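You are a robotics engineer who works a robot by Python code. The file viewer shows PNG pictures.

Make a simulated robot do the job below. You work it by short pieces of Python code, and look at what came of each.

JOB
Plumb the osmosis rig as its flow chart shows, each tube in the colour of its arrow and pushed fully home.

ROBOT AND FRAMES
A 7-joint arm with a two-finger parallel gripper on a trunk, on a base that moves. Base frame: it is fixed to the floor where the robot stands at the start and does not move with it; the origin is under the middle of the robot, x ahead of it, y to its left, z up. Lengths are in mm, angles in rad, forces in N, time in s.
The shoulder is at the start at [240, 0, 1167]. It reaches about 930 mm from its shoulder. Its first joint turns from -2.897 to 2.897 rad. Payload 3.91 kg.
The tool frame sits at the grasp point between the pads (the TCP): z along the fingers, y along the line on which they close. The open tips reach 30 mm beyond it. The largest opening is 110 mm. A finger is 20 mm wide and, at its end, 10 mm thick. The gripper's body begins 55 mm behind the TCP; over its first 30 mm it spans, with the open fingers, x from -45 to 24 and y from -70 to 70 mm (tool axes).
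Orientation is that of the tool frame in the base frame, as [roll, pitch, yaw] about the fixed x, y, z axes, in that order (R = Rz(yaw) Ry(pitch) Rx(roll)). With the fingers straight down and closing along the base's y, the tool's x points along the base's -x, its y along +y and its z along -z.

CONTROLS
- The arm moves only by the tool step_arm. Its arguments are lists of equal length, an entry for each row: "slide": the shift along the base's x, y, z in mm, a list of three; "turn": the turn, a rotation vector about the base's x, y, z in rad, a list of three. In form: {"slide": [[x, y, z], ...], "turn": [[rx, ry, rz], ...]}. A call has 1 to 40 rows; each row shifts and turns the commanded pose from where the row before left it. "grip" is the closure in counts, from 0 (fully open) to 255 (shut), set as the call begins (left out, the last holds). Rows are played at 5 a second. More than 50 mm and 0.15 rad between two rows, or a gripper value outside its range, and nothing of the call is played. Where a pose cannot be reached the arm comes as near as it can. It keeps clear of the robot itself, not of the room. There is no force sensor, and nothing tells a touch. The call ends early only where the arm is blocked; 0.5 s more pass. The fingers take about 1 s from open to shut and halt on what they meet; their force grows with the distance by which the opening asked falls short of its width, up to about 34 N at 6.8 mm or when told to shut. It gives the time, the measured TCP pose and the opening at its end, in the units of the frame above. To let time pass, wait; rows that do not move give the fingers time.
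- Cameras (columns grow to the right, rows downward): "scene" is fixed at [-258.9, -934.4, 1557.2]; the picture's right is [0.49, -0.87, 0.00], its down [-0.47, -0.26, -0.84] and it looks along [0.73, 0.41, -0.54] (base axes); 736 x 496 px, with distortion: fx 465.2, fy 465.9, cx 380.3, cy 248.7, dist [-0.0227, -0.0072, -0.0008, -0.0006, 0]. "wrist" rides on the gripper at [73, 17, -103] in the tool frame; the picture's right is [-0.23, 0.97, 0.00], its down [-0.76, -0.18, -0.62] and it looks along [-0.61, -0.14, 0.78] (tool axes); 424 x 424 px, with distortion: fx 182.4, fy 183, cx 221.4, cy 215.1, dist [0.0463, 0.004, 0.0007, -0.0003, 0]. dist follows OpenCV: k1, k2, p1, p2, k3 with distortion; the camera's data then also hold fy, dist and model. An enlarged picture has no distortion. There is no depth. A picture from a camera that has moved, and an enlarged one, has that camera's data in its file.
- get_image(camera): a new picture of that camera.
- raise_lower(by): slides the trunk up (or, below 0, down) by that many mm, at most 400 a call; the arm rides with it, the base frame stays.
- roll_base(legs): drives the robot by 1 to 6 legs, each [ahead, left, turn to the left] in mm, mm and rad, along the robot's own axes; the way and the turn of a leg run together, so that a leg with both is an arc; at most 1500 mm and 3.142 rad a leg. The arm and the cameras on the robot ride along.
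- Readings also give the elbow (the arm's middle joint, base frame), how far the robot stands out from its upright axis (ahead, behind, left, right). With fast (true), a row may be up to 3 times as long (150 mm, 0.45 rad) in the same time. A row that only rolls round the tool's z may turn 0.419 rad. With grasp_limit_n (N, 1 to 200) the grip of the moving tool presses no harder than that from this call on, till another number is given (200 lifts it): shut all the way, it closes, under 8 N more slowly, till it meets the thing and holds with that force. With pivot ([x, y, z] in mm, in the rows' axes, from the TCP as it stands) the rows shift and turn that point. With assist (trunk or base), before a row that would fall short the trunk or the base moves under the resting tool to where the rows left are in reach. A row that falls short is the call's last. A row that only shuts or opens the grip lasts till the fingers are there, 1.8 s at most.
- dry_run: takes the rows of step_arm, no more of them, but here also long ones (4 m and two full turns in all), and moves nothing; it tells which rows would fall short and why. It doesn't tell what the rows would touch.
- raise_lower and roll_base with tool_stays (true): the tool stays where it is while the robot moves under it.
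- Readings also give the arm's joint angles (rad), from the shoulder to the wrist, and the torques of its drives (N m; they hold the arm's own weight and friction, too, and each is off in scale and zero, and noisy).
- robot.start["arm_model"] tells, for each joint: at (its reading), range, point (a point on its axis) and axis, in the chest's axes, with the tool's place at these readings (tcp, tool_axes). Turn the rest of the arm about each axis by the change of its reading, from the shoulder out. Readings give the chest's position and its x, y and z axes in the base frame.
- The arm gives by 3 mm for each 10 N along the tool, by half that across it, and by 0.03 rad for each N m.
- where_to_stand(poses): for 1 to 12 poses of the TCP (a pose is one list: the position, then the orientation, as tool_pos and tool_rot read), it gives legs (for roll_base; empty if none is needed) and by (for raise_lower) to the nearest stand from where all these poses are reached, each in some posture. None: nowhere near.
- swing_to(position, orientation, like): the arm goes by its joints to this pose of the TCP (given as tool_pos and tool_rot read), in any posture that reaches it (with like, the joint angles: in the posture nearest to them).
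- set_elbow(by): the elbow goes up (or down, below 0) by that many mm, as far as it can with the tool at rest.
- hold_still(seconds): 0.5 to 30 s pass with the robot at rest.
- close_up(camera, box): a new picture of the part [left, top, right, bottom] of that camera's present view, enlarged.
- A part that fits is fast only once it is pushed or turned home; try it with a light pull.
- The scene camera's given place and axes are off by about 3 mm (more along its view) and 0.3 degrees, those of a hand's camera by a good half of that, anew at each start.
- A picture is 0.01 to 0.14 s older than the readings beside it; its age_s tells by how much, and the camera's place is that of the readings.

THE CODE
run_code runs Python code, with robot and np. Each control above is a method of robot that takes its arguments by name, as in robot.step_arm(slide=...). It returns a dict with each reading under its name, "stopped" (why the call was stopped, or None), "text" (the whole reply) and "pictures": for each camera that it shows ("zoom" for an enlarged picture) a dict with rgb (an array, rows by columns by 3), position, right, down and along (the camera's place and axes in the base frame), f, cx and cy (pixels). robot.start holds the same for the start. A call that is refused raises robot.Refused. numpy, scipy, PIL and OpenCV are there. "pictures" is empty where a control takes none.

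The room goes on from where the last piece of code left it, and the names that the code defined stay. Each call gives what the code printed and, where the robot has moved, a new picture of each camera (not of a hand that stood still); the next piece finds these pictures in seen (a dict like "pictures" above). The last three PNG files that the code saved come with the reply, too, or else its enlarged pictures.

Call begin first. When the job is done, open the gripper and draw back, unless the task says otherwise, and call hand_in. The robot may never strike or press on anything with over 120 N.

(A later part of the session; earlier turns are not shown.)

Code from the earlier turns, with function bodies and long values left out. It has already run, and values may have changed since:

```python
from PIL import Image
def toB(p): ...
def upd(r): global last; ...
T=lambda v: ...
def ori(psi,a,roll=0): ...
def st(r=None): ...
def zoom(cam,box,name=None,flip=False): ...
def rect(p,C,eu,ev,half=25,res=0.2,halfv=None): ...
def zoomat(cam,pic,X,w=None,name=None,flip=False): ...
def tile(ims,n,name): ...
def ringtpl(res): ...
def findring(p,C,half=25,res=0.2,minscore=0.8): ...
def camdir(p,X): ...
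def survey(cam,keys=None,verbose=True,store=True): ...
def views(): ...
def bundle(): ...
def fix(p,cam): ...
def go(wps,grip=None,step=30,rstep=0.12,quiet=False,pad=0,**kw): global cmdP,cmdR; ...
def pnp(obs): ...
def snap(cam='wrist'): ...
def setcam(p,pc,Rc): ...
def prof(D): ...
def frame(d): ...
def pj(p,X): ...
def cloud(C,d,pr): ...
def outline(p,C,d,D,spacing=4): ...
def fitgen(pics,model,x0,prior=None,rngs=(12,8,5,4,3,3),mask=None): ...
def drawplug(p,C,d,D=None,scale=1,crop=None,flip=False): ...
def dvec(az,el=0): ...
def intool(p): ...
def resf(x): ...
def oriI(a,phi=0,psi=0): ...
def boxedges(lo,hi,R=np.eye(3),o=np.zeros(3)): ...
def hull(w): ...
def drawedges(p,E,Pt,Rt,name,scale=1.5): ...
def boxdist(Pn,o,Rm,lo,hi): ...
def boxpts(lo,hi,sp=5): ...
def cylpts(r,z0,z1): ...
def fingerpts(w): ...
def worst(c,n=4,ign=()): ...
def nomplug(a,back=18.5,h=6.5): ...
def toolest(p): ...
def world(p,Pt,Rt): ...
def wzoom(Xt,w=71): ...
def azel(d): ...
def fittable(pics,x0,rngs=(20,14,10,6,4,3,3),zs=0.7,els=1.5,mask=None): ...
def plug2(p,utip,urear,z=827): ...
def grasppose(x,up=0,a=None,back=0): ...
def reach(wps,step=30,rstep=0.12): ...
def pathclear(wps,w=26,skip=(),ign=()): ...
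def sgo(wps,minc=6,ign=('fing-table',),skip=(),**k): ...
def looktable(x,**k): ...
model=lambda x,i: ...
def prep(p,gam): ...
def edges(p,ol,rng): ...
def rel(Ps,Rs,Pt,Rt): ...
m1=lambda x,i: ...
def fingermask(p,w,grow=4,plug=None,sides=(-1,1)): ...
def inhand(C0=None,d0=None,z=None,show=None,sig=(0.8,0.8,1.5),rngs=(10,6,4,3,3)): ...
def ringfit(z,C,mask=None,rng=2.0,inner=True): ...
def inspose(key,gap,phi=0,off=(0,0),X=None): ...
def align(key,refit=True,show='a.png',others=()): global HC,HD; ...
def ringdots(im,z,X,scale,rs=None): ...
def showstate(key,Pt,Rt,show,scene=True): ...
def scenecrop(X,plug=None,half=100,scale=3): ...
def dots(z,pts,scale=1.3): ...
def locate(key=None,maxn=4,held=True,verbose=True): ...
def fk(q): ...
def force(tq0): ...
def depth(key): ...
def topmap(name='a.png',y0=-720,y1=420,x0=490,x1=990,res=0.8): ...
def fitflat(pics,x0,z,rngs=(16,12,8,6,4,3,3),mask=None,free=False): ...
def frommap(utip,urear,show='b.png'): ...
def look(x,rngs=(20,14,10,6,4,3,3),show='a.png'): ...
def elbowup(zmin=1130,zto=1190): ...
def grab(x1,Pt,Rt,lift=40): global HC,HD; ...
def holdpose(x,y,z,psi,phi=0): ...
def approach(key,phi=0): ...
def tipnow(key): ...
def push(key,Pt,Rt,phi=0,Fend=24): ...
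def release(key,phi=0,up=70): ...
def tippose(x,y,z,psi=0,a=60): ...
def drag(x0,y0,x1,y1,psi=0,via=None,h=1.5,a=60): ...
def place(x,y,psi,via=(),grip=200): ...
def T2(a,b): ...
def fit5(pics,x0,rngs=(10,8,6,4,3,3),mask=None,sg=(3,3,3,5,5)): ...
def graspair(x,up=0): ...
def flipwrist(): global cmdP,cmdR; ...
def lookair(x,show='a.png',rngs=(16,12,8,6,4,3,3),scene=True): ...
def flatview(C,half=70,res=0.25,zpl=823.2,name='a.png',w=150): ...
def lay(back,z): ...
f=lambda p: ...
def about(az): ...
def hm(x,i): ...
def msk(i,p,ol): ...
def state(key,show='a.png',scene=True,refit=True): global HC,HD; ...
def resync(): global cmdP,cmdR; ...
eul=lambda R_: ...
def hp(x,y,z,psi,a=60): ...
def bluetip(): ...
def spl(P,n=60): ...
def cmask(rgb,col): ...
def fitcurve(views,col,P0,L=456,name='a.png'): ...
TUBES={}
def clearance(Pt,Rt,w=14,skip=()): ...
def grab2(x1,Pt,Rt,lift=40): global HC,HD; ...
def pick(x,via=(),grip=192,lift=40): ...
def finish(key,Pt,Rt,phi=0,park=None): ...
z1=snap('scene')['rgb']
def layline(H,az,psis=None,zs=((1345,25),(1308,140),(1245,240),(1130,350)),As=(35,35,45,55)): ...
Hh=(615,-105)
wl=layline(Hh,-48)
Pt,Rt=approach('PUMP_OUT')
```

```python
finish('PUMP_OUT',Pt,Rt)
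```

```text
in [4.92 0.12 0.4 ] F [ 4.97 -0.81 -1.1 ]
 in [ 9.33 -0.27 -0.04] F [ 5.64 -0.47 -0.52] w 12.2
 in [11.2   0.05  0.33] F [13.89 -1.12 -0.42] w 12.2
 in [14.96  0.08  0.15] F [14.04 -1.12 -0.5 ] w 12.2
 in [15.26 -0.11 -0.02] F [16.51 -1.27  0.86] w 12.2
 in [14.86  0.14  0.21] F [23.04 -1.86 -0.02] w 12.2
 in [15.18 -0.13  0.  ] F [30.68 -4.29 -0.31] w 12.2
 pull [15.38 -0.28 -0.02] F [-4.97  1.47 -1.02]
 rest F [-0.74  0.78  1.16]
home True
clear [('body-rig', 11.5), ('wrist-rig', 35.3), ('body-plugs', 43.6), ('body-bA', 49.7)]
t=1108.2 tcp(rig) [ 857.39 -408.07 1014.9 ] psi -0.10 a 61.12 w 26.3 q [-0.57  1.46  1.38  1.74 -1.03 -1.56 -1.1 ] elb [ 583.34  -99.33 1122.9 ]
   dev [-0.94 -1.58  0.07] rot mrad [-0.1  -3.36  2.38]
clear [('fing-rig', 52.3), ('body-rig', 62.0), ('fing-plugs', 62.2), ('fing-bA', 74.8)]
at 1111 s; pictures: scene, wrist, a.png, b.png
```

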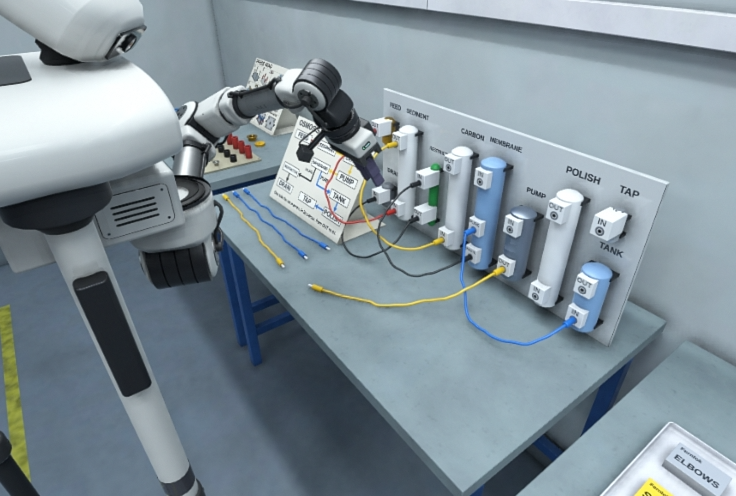

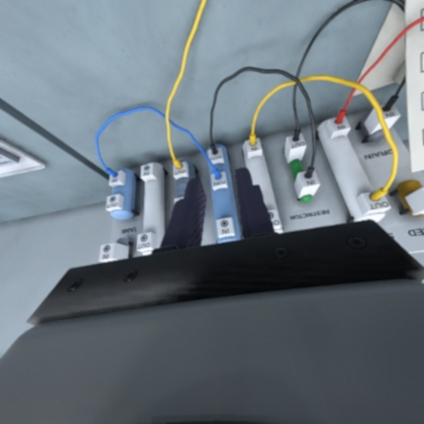

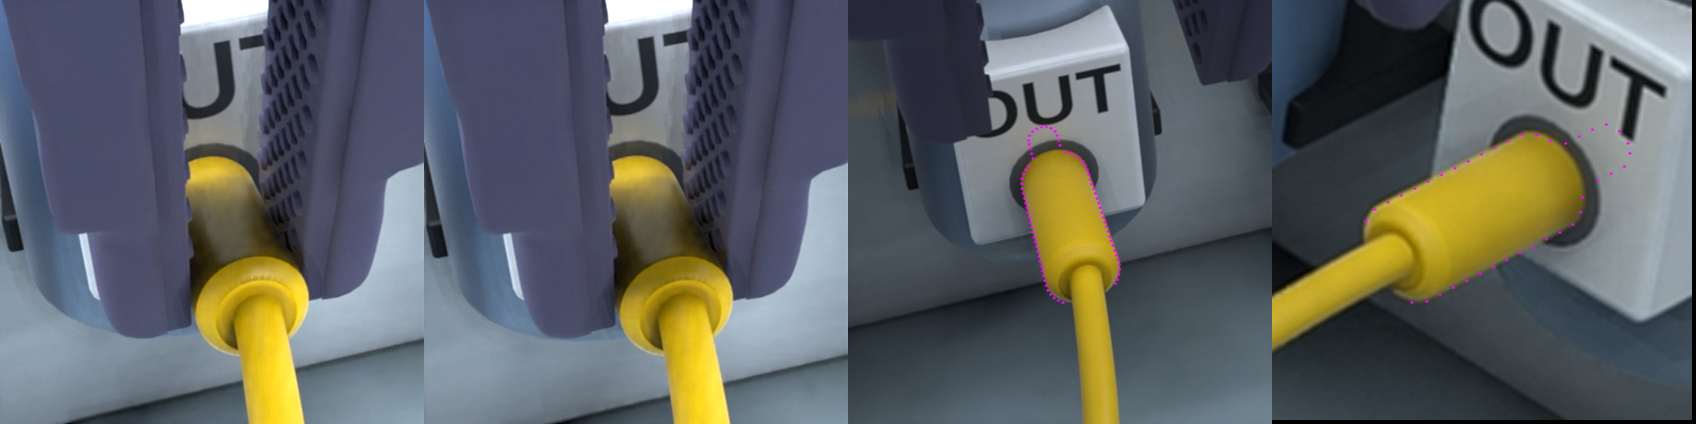

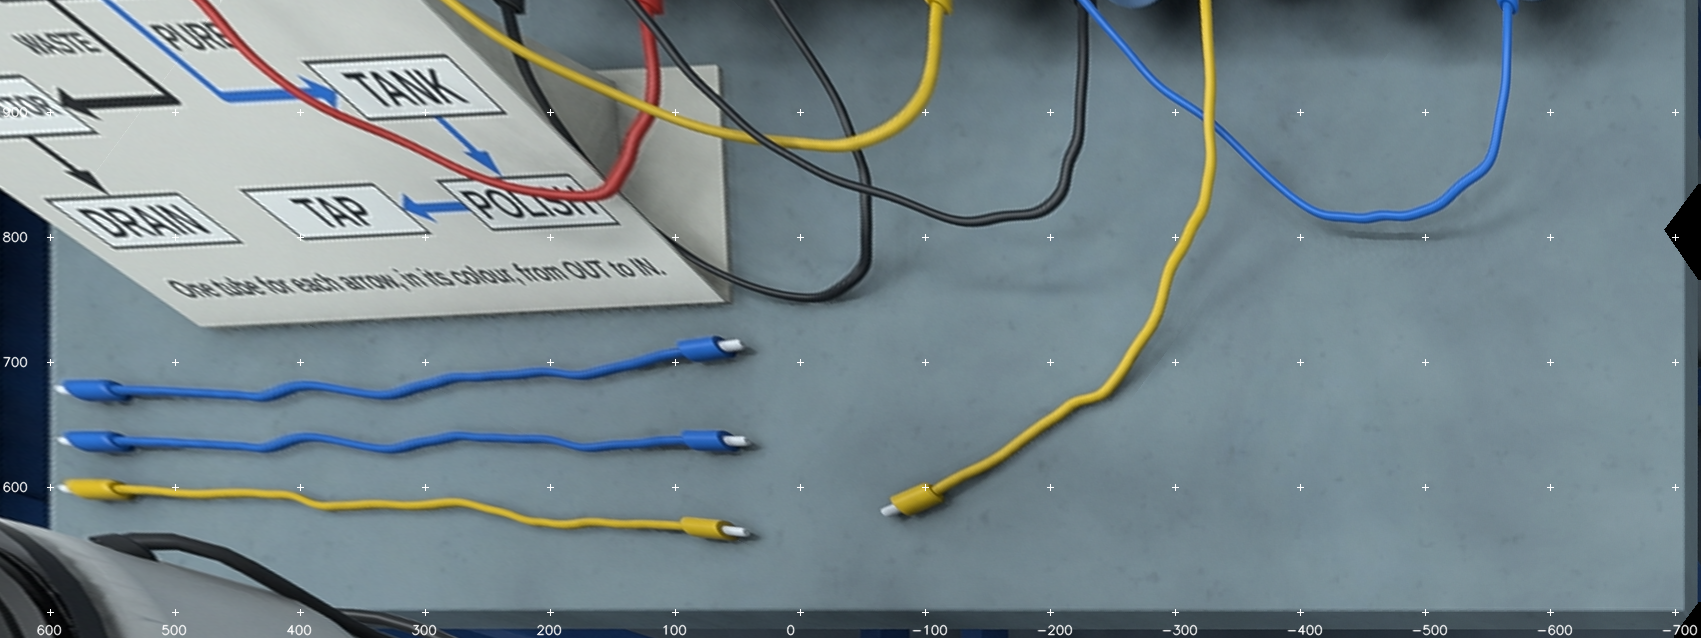

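```python
x=frommap((882,512),(938,490),show='b.png')
via=[(toB([590,-180,1100]),ori(60,60))]
if not reach(via+[grasppose(x,120,back=10),grasppose(x,0)]):
    sgo([(toB([620,-430,1170]),ori(0,60))],step=35,pad=1); elbowup(1250,1290); flipwrist()
pick(x,via=via)
```

```text
scene plug [584.   -83.69 827.   113.42   0.  ] [(51, 0.28)] init [585.25 -83.41 827.   111.45   0.  ]
clear [('body-kB', 69.3), ('body-yA', 75.3), ('wrist-yA', 85.6), ('wrist-kB', 86.3)]
t=1115.4 tcp(rig) [ 597.6  -113.38  875.2 ] psi 113.61 a 60.03 w 26.3 q [-1.18  1.69  1.96  2.17 -1.36 -1.7  -2.98] elb [ 430.05   55.38 1195.6 ]
   dev [ 1.22 -1.12 -1.28] rot mrad [-2.13  3.41  3.33]
plug [583.95 -84.23 826.3  113.3    0.  ] [(110, 0.18)] free [584.16 -84.87 826.61 113.18  -0.79] [(109, 0.19)]
plug [585.66 -84.51 827.35 113.01  -0.73] [(109, 0.14)]
touch F [ 0.09 -0.01 -0.46]
width 12.3
t=1119.2 tcp(rig) [ 593.84 -108.81  891.8 ] psi 112.95 a 60.84 w 12.3 q [-1.21  1.72  1.92  2.2  -1.39 -1.7  -2.96] elb [ 417.63   55.06 1203.4 ]
   dev [-0.55  0.4  -0.55] rot mrad [-1.21 -0.07 -2.23]
inhand along,up,pitch,y,yaw [-0.03  0.32  0.23  0.45  0.84] [(43, 0.3)]
at 1119 s; pictures: scene, wrist, b.png, a.png
```

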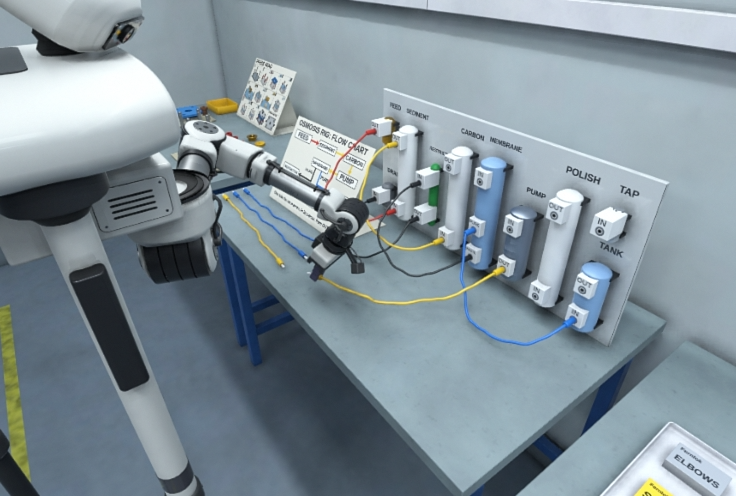

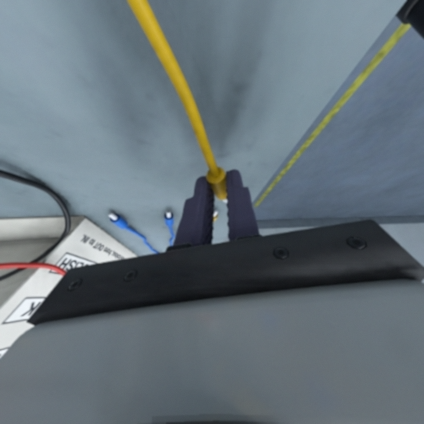

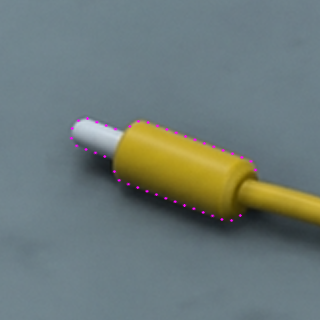

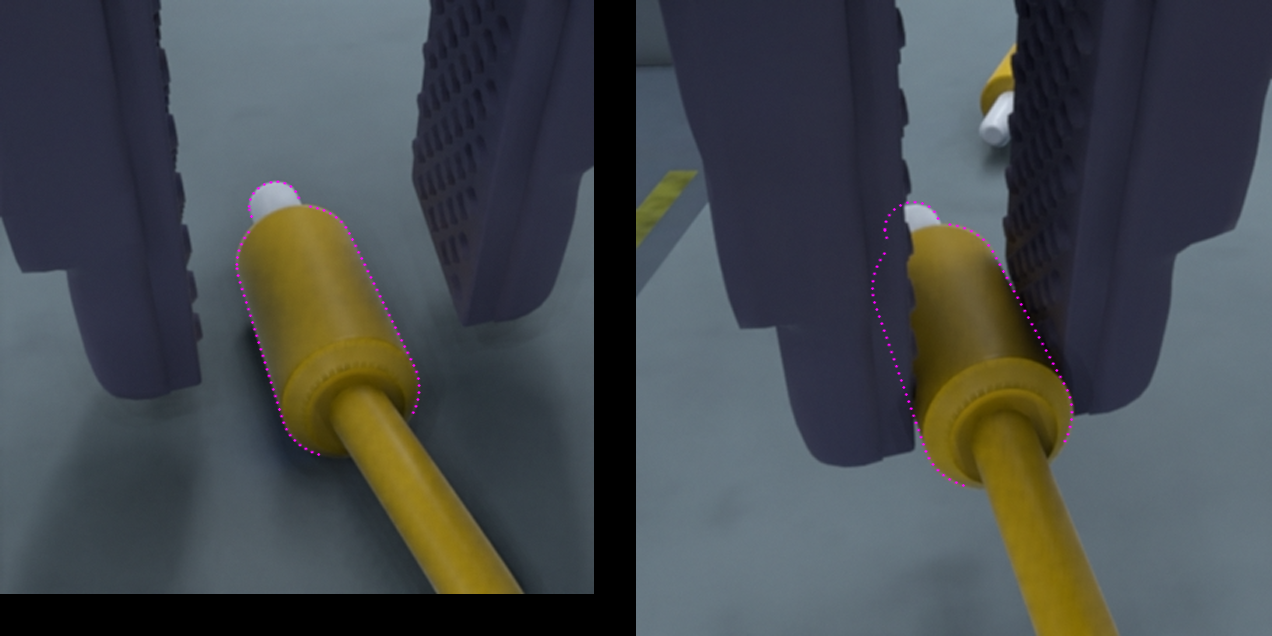

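```python
sgo([hp(600,-130,960,98),hp(680,-230,1085,60),hp(820,-295,1125,15),inspose('MEM_IN',22)],step=15,rstep=0.08,pad=1)
Pt,Rt=approach('MEM_IN')
```

```text
clear [('fing-rig', 39.0), ('body-rig', 64.5), ('body-kB', 75.9), ('body-yA', 76.9)]
t=1126.7 tcp(rig) [ 865.81 -300.71 1133.1 ] psi -0.91 a 60.15 w 12.3 q [-0.82  1.8   1.4   1.72 -1.41 -1.39 -0.93] elb [ 527.67  -33.79 1253.6 ]
   dev [-0.25  0.81 -0.83] rot mrad [-0.51 -1.48 -1.23]
inhand along,up,pitch,y,yaw [-0.03  0.3   0.65  0.42  1.01] [(43, 0.23)]
  locate MEM_IN(28: -0.2 0.5) CAR_OUT(270: -0.4 0.4) PUMP_IN(270: -0.3 0.6) POL_OUT(270: -0.2 0.6) shift [-0.14  0.29 -0.43]
  tip - port [-22.38   0.98  -0.7 ] az,el [0.14 0.46] w 12.3
inhand along,up,pitch,y,yaw [-0.04  0.31  0.57  0.41  0.93] [(45, 0.26)]
  own ring rejected (np.float64(0.97), 27, 0.015)
  locate CAR_OUT(270: -0.7 0.8) PUMP_IN(270: -0.1 0.6) POL_OUT(270: -0.2 0.2) POL_IN(270: 0.4 0.8) shift [-0.3   0.47 -0.41]
  tip - port [-2.88 -1.5   0.06] az,el [ 0.13 -0.  ] w 12.3
inhand along,up,pitch,y,yaw [-0.1   0.35  0.57  0.41  0.88] [(44, 0.26)]
  locate MEM_IN(59: 1.5 -0.1) CAR_OUT(270: 1.9 -0.3) PUMP_IN(270: 1.1 -0.3) POL_OUT(270: 1.0 0.0) shift [ 0.52 -1.48 -0.1 ]
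  tip - port [-2.65  0.54 -0.16] az,el [ 0.04 -0.31] w 12.3
at 1129 s; pictures: scene, wrist, a.png
```

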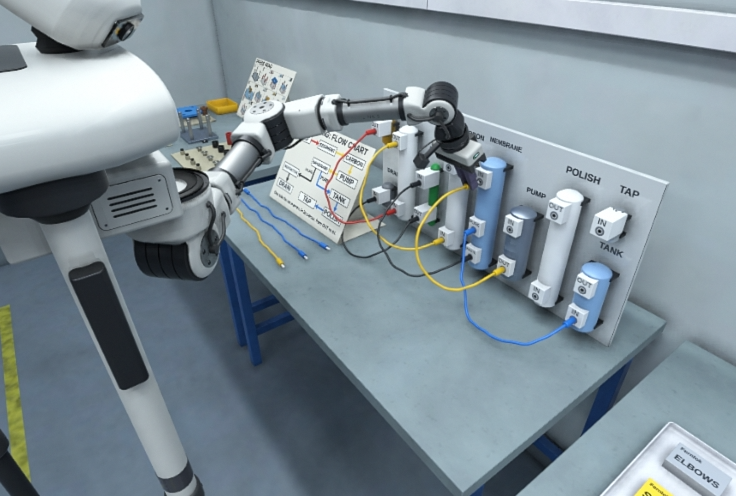

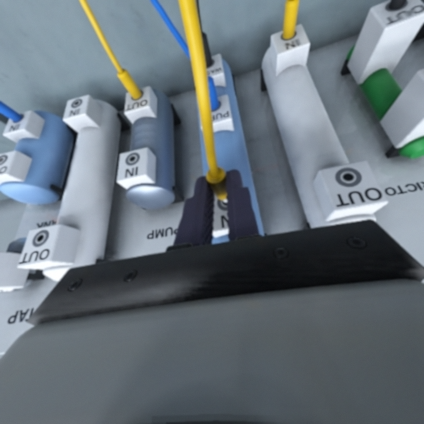

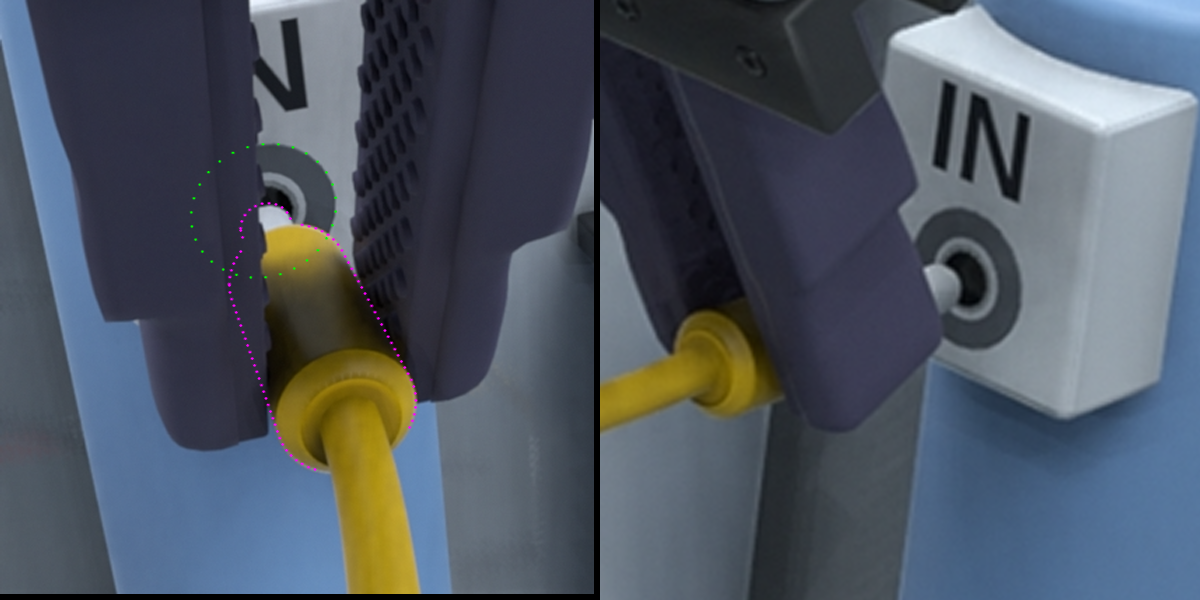

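```python
finish('MEM_IN',Pt,Rt)
vs=[fix(zoom('scene',[380,160,560,310]),'scene'),fix(zoom('wrist',[100,20,320,240]),'wrist')]
TUBES['yC']=fitcurve(vs,'y',[(899,-302,1110),(800,-300,1080),(735,-330,990),(780,-390,915),(899,-407,920)],name='c.png')
print(np.round(TUBES['yC'][::5]).astype(int).tolist())
```

```text
in [4.53 0.13 0.13] F [ 1.74  0.48 -0.72]
 in [9.11 0.19 0.11] F [ 3.27 -0.77 -0.8 ] w 12.3
 in [10.92  0.2   0.1 ] F [ 9.64 -1.22  0.46] w 12.3
 in [15.17  0.12  0.06] F [ 8.03 -0.41  1.93] w 12.3
 in [15.22  0.14  0.05] F [10.56 -0.46  1.22] w 12.3
 in [15.35  0.23 -0.05] F [19.64 -1.89  1.22] w 12.3
 in [15.3   0.18 -0.04] F [21.61 -2.74  1.58] w 12.3
 in [15.38  0.24 -0.1 ] F [28.94 -3.94  2.24] w 12.3
 pull [15.25  0.16  0.14] F [-5.33 -0.82  0.19]
 rest F [ 2.87 -2.54 -0.84]
home True
clear [('body-rig', 26.4), ('wrist-rig', 63.9), ('fing-plugs', 117.1), ('fing-bA', 122.0)]
t=1140.6 tcp(rig) [ 858.89 -302.11 1203.5 ] psi -0.88 a 60.32 w 26.0 q [-0.8   1.87  1.29  1.64 -1.5  -1.49 -0.87] elb [ 521.05  -43.58 1280.7 ]
   dev [-0.61 -0.93 -1.33] rot mrad [ 2.43 -0.97  4.68]
clear [('fing-rig', 59.5), ('fing-plugs', 61.8), ('body-rig', 104.7), ('wrist-rig', 145.2)]
[[899, -302, 1110], [862, -294, 1103], [827, -289, 1089], [794, -289, 1069], [764, -294, 1044], [743, -304, 1013], [738, -320, 979], [746, -342, 947], [763, -369, 924], [792, -388, 913], [831, -399, 913], [871, -404, 917]]
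at 1143 s; pictures: scene, wrist, a.png, b.png, c.png
```

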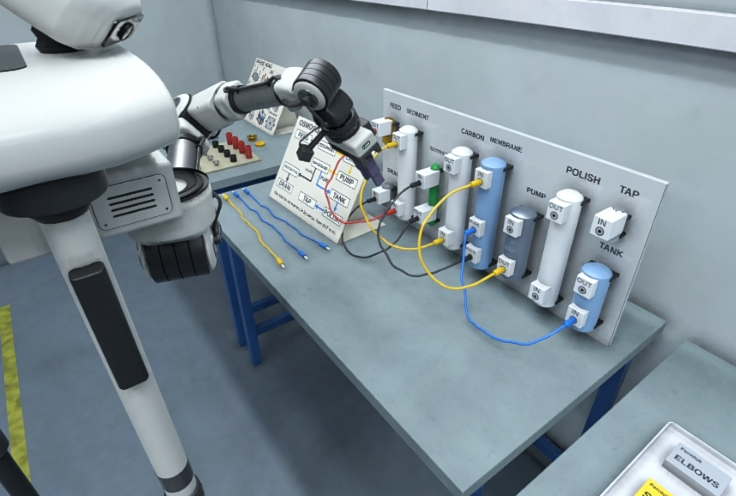

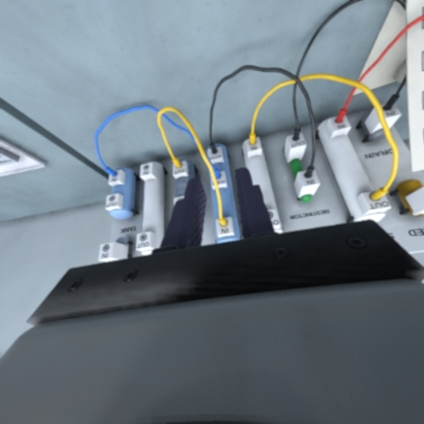

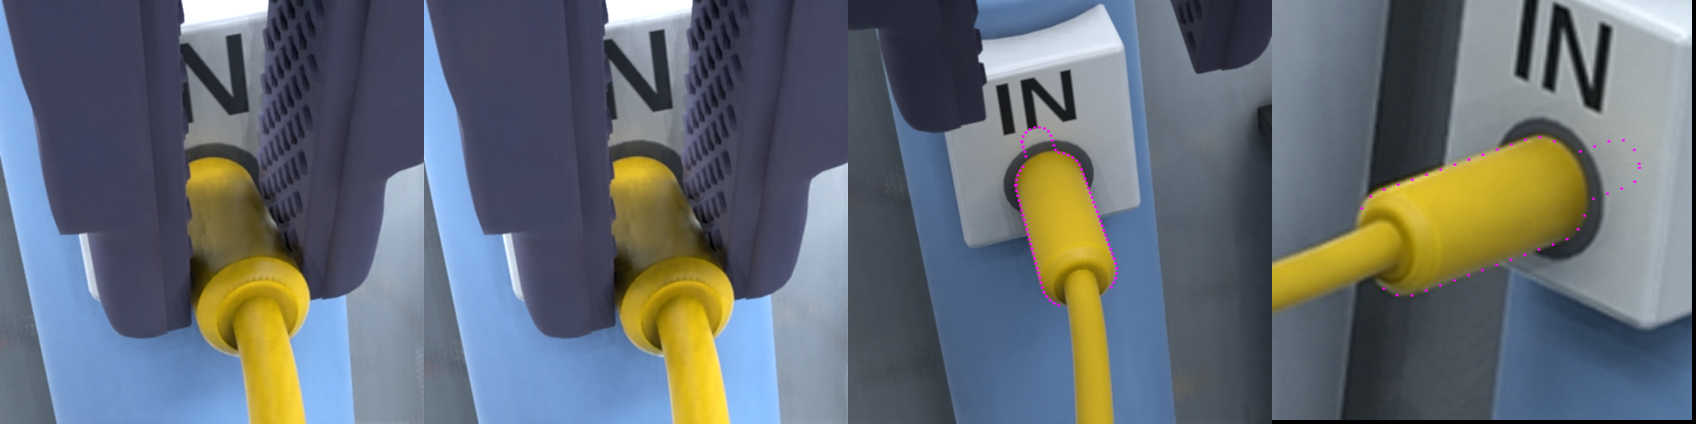

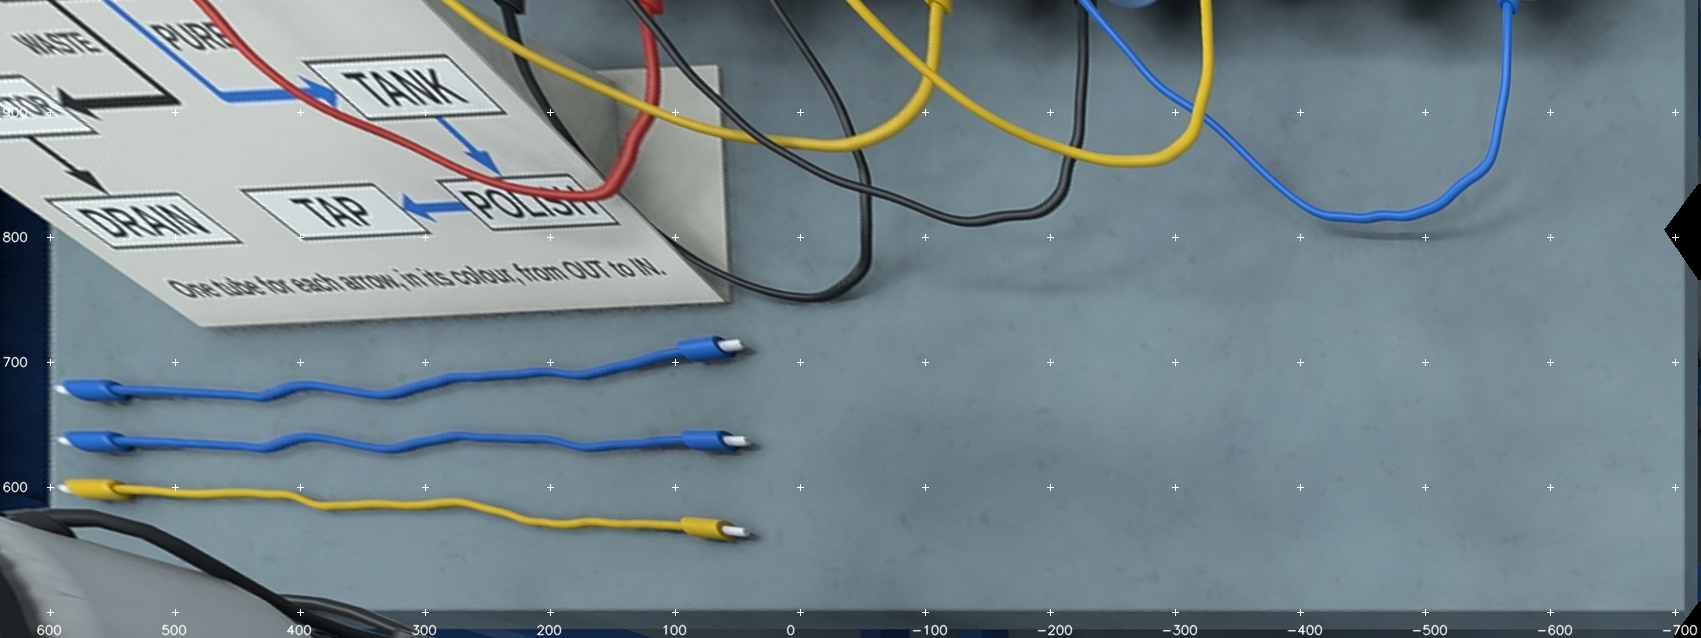

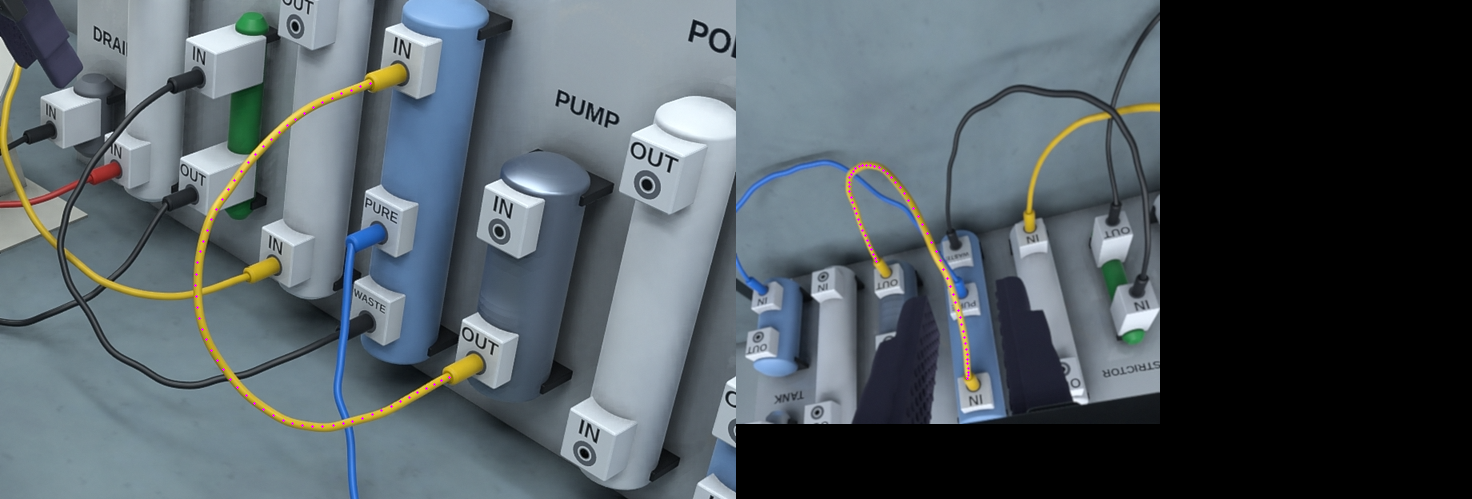

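```python
x=frommap((745,532),(683,525),show='b.png')
pick(x,via=[(toB([580,-60,1130]),ori(-50,60))])
```

```text
scene plug [564.84  55.04 827.   -95.85   0.  ] [(38, 0.25)] init [565.2   58.57 827.   -96.44   0.  ]
clear [('cam-table', 91.4), ('body-table', 92.1), ('body-red', 112.9), ('wrist-table', 119.5)]
t=1147.1 tcp(rig) [570.01  84.87 873.4 ] psi -95.62 a 59.98 w 26.0 q [-1.75  1.33  1.6   1.55 -1.83 -1.68  1.84] elb [ 233.68   80.94 1071.5 ]
   dev [ 2.   -1.15 -3.08] rot mrad [-0.35  0.55  3.99]
t=1148.5 tcp(rig) [569.22  84.2  874.1 ] psi -95.67 a 60.09 w 26.0 q [-1.66  1.71  2.    1.55 -2.25 -1.33  2.02] elb [ 259.59   95.06 1197.3 ]
   dev [ 1.2  -1.82 -2.38]
plug [564.84  55.25 826.3  -95.94   0.  ] [(110, 0.28)] free [564.78  55.13 825.97 -96.03  -0.64] [(108, 0.17)]
plug [564.88  55.81 826.71 -96.07  -0.2 ] [(107, 0.17)]
touch F [ 0.45  0.21 -1.73]
width 12.2
t=1152.6 tcp(rig) [568.59  80.64 891.  ] psi -95.96 a 60.21 w 12.2 q [-1.67  1.75  1.99  1.58 -2.28 -1.35  2.01] elb [ 256.56   91.76 1206.1 ]
   dev [ 1.38 -1.28 -1.47] rot mrad [ 1.4  -6.79  3.03]
inhand along,up,pitch,y,yaw [-0.35  0.18  0.41  0.12  0.  ] [(58, 0.2)]
at 1153 s; pictures: scene, wrist, b.png, a.png
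```

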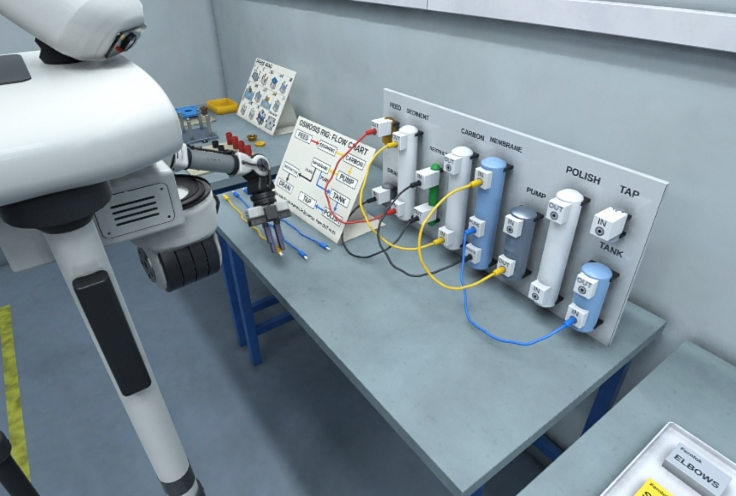

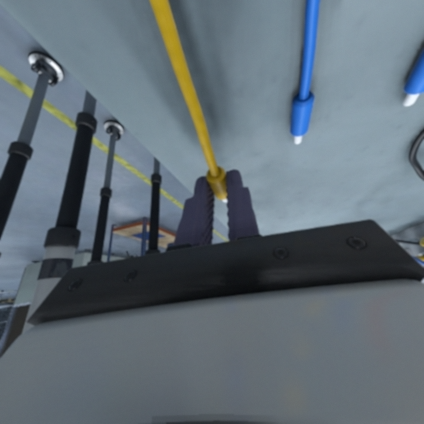

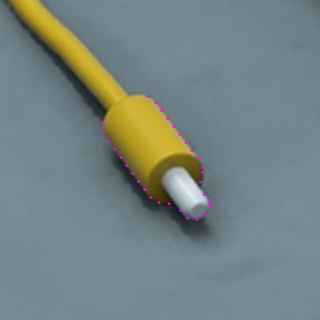

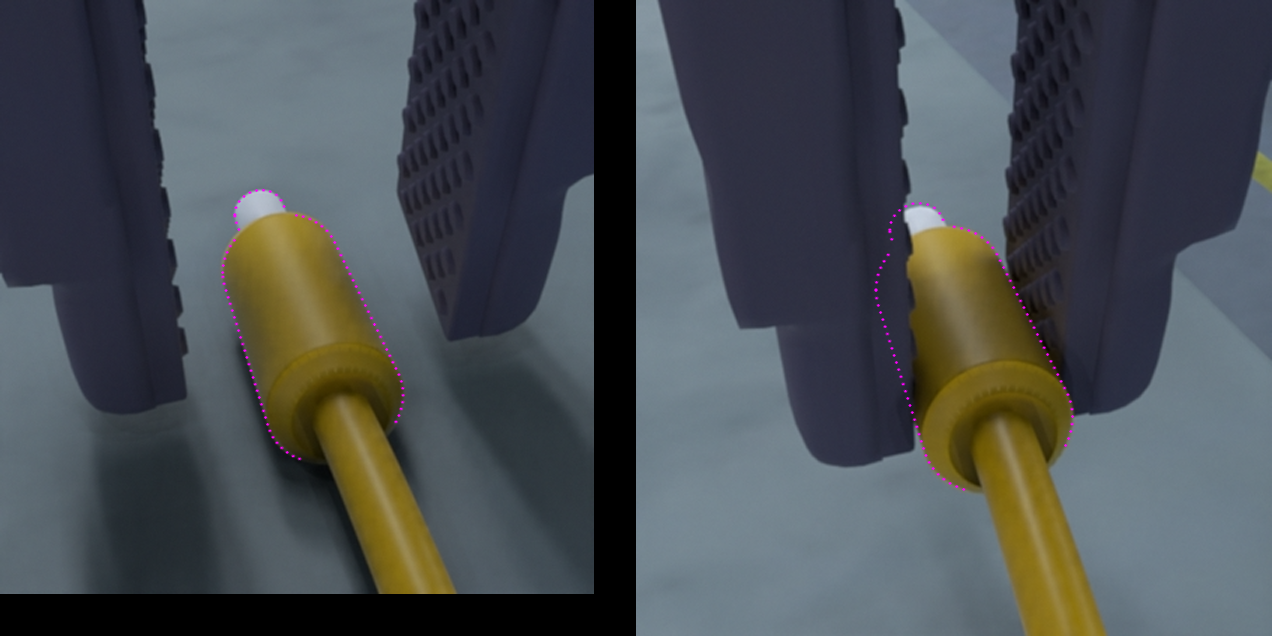

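```python
sgo([hp(562,0,980,-92),hp(562,-150,1060,-90),hp(575,-420,1080,-85)],step=16,rstep=0.07,pad=2)
topmap('b.png',x0=480,y1=640)
```

```text
clear [('cam-table', 107.6), ('body-table', 107.9), ('body-red', 113.0), ('wrist-red', 133.3)]
t=1160.3 tcp(rig) [ 572.4  -395.12 1103.5 ] psi -85.01 a 59.80 w 12.2 q [-1.19  1.87  1.26  2.4  -2.13 -1.04  0.28] elb [ 417.42   35.41 1273.5 ]
   dev [-0.23 -0.79 -0.8 ] rot mrad [-3.27 -1.67 -0.26]
at 1161 s; pictures: scene, wrist, b.png
```

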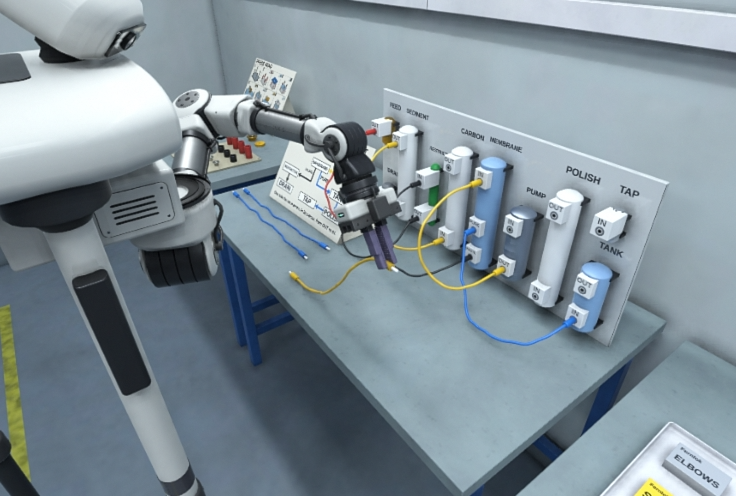

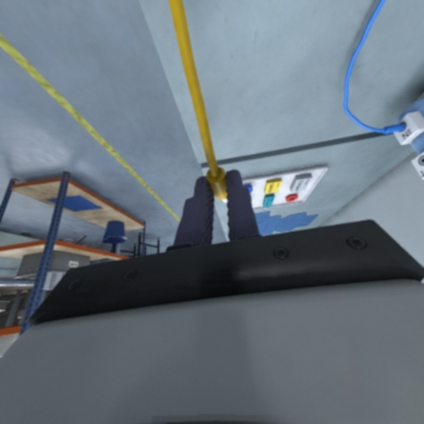

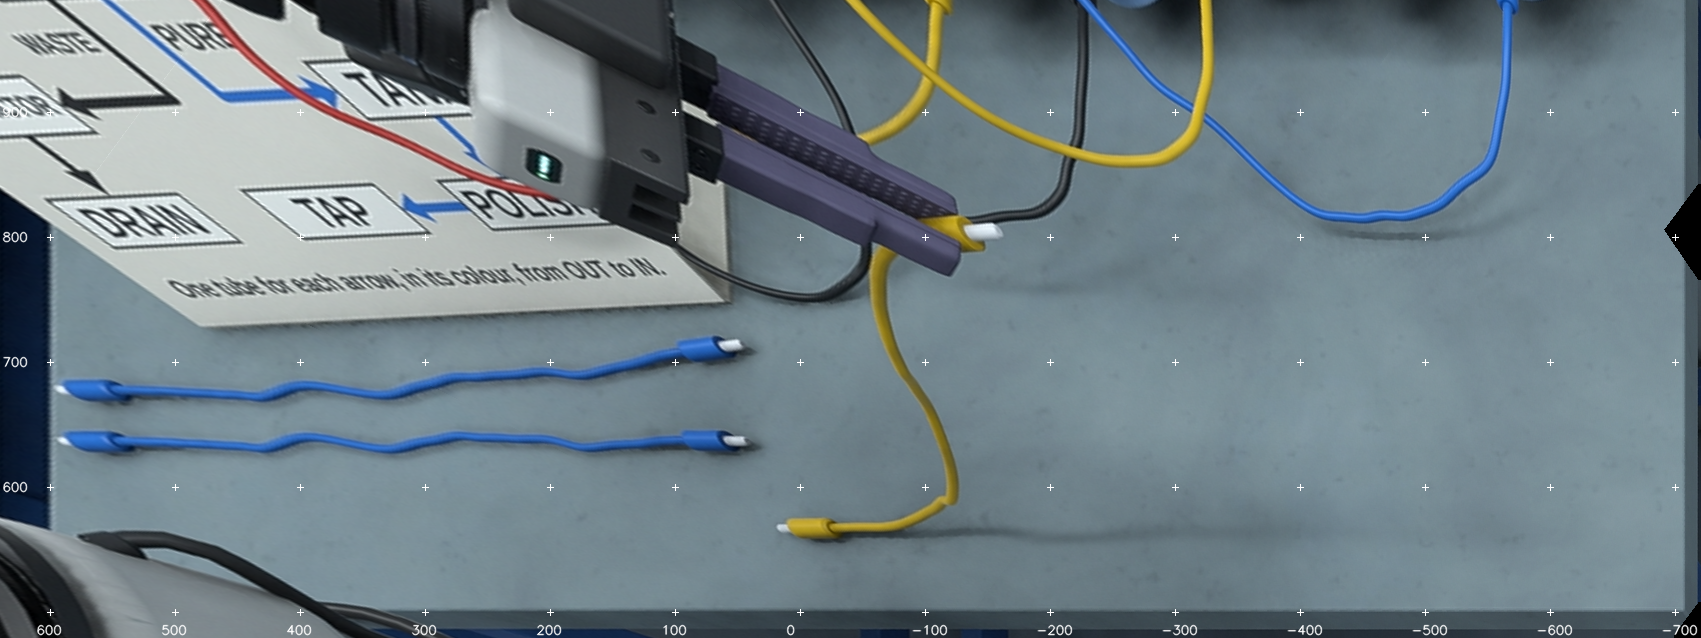

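```python
sgo([hp(720,-465,1090,-62),hp(835,-435,1065,-25),hp(880,-411,1040,-5),inspose('PUMP_IN',22)],step=14,rstep=0.07,pad=1)
Pt,Rt=approach('PUMP_IN')
topmap('b.png',x0=480,y1=640)
```

```text
clear [('fing-rig', 38.9), ('body-plugs', 50.9), ('body-yC', 53.7), ('body-rig', 63.9)]
t=1166.6 tcp(rig) [ 867.75 -405.81 1053.3 ] psi -0.10 a 59.86 w 12.2 q [-0.58  1.86  1.64  1.7  -1.36 -1.25 -1.19] elb [ 567.02 -104.2  1256.  ]
   dev [ 1.39  0.65 -0.98] rot mrad [ 4.83 -9.51 -1.8 ]
inhand along,up,pitch,y,yaw [-0.21  0.09  0.84  0.01 -0.07] [(44, 0.25)]
  locate PUMP_IN(43: 0.5 0.1) POL_IN(270: 0.8 0.4) TANK_OUT(270: 1.0 0.1) shift [-0.33 -0.42  0.07]
  tip - port [-20.53   0.39  -0.73] az,el [-0.16  0.89] w 12.2
inhand along,up,pitch,y,yaw [-0.62  0.37  1.25  0.15  0.04] [(46, 0.22)]
  locate PUMP_IN(62: -0.6 -0.1) POL_IN(270: -0.1 0.7) TANK_OUT(270: 0.7 0.4) shift [-0.66  0.65  0.42]
  tip - port [-4.5   0.7  -0.04] az,el [-0.03  0.22] w 12.2
at 1168 s; pictures: scene, wrist, a.png, b.png
```

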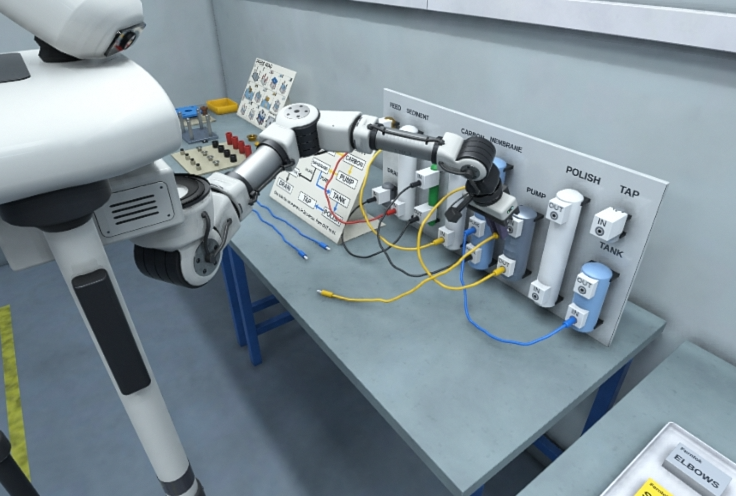

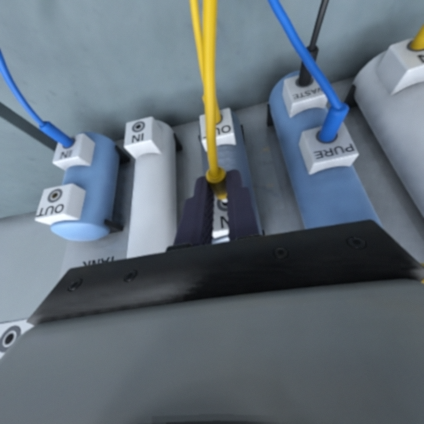

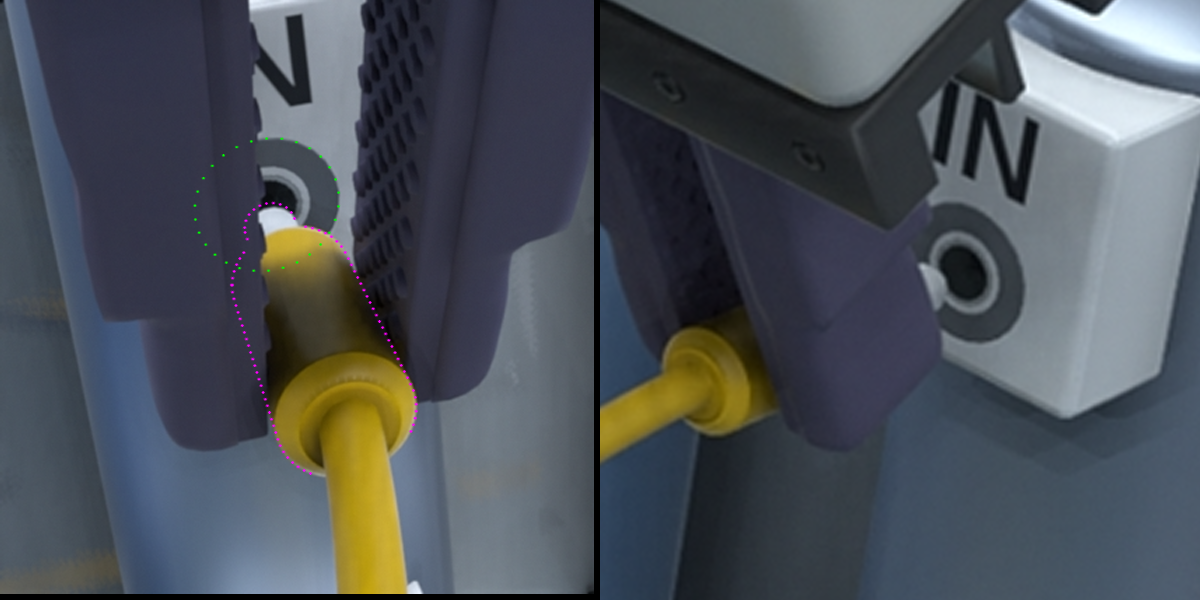

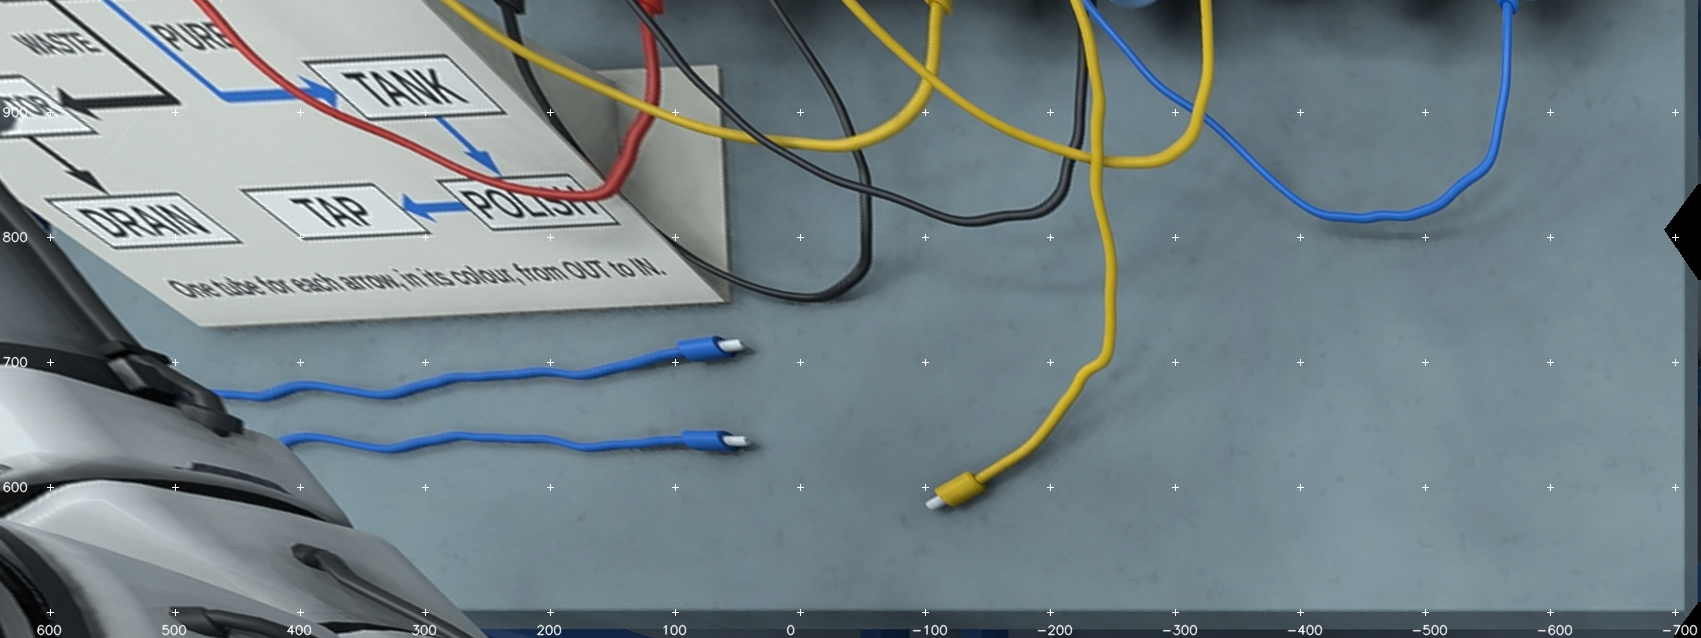

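```python
finish('PUMP_IN',Pt,Rt)
```

```text
in [ 5.16 -0.11  0.26] F [ 2.61 -3.04  0.87]
 in [8.78 0.05 0.26] F [ 4.75 -2.99  0.94] w 12.2
 in [10.95  0.02  0.23] F [10.37 -2.3   2.15] w 12.2
 in [14.89 -0.12  0.19] F [ 9.66 -4.15  1.97] w 12.2
 in [15.48 -0.26  0.08] F [11.99 -4.07  2.53] w 12.2
 in [15.61 -0.19 -0.  ] F [20.47 -6.79  1.42] w 12.2
 in [16.12 -0.18 -0.55] F [23.67 -5.97  2.46] w 12.2
 in [16.44 -0.11 -0.7 ] F [27.43 -5.84  3.03] w 12.2
 pull [17.28 -0.29 -0.33] F [-8.21 -1.15  3.69]
 rest F [-1.28 -1.72  3.78]
home True
clear [('body-rig', 22.0), ('body-plugs', 43.3), ('wrist-rig', 45.6), ('body-yC', 46.9)]
t=1181.2 tcp(rig) [ 861.36 -408.4  1125.3 ] psi 0.27 a 61.58 w 26.2 q [-0.58  1.89  1.49  1.64 -1.45 -1.4  -1.11] elb [ 561.87 -107.89 1273.5 ]
   dev [-0.48 -0.71 -0.53] rot mrad [2.15 1.14 1.37]
clear [('fing-rig', 58.0), ('fing-plugs', 61.9), ('body-rig', 67.0), ('fing-yC', 79.4)]
at 1183 s; pictures: scene, wrist, a.png, b.png
```

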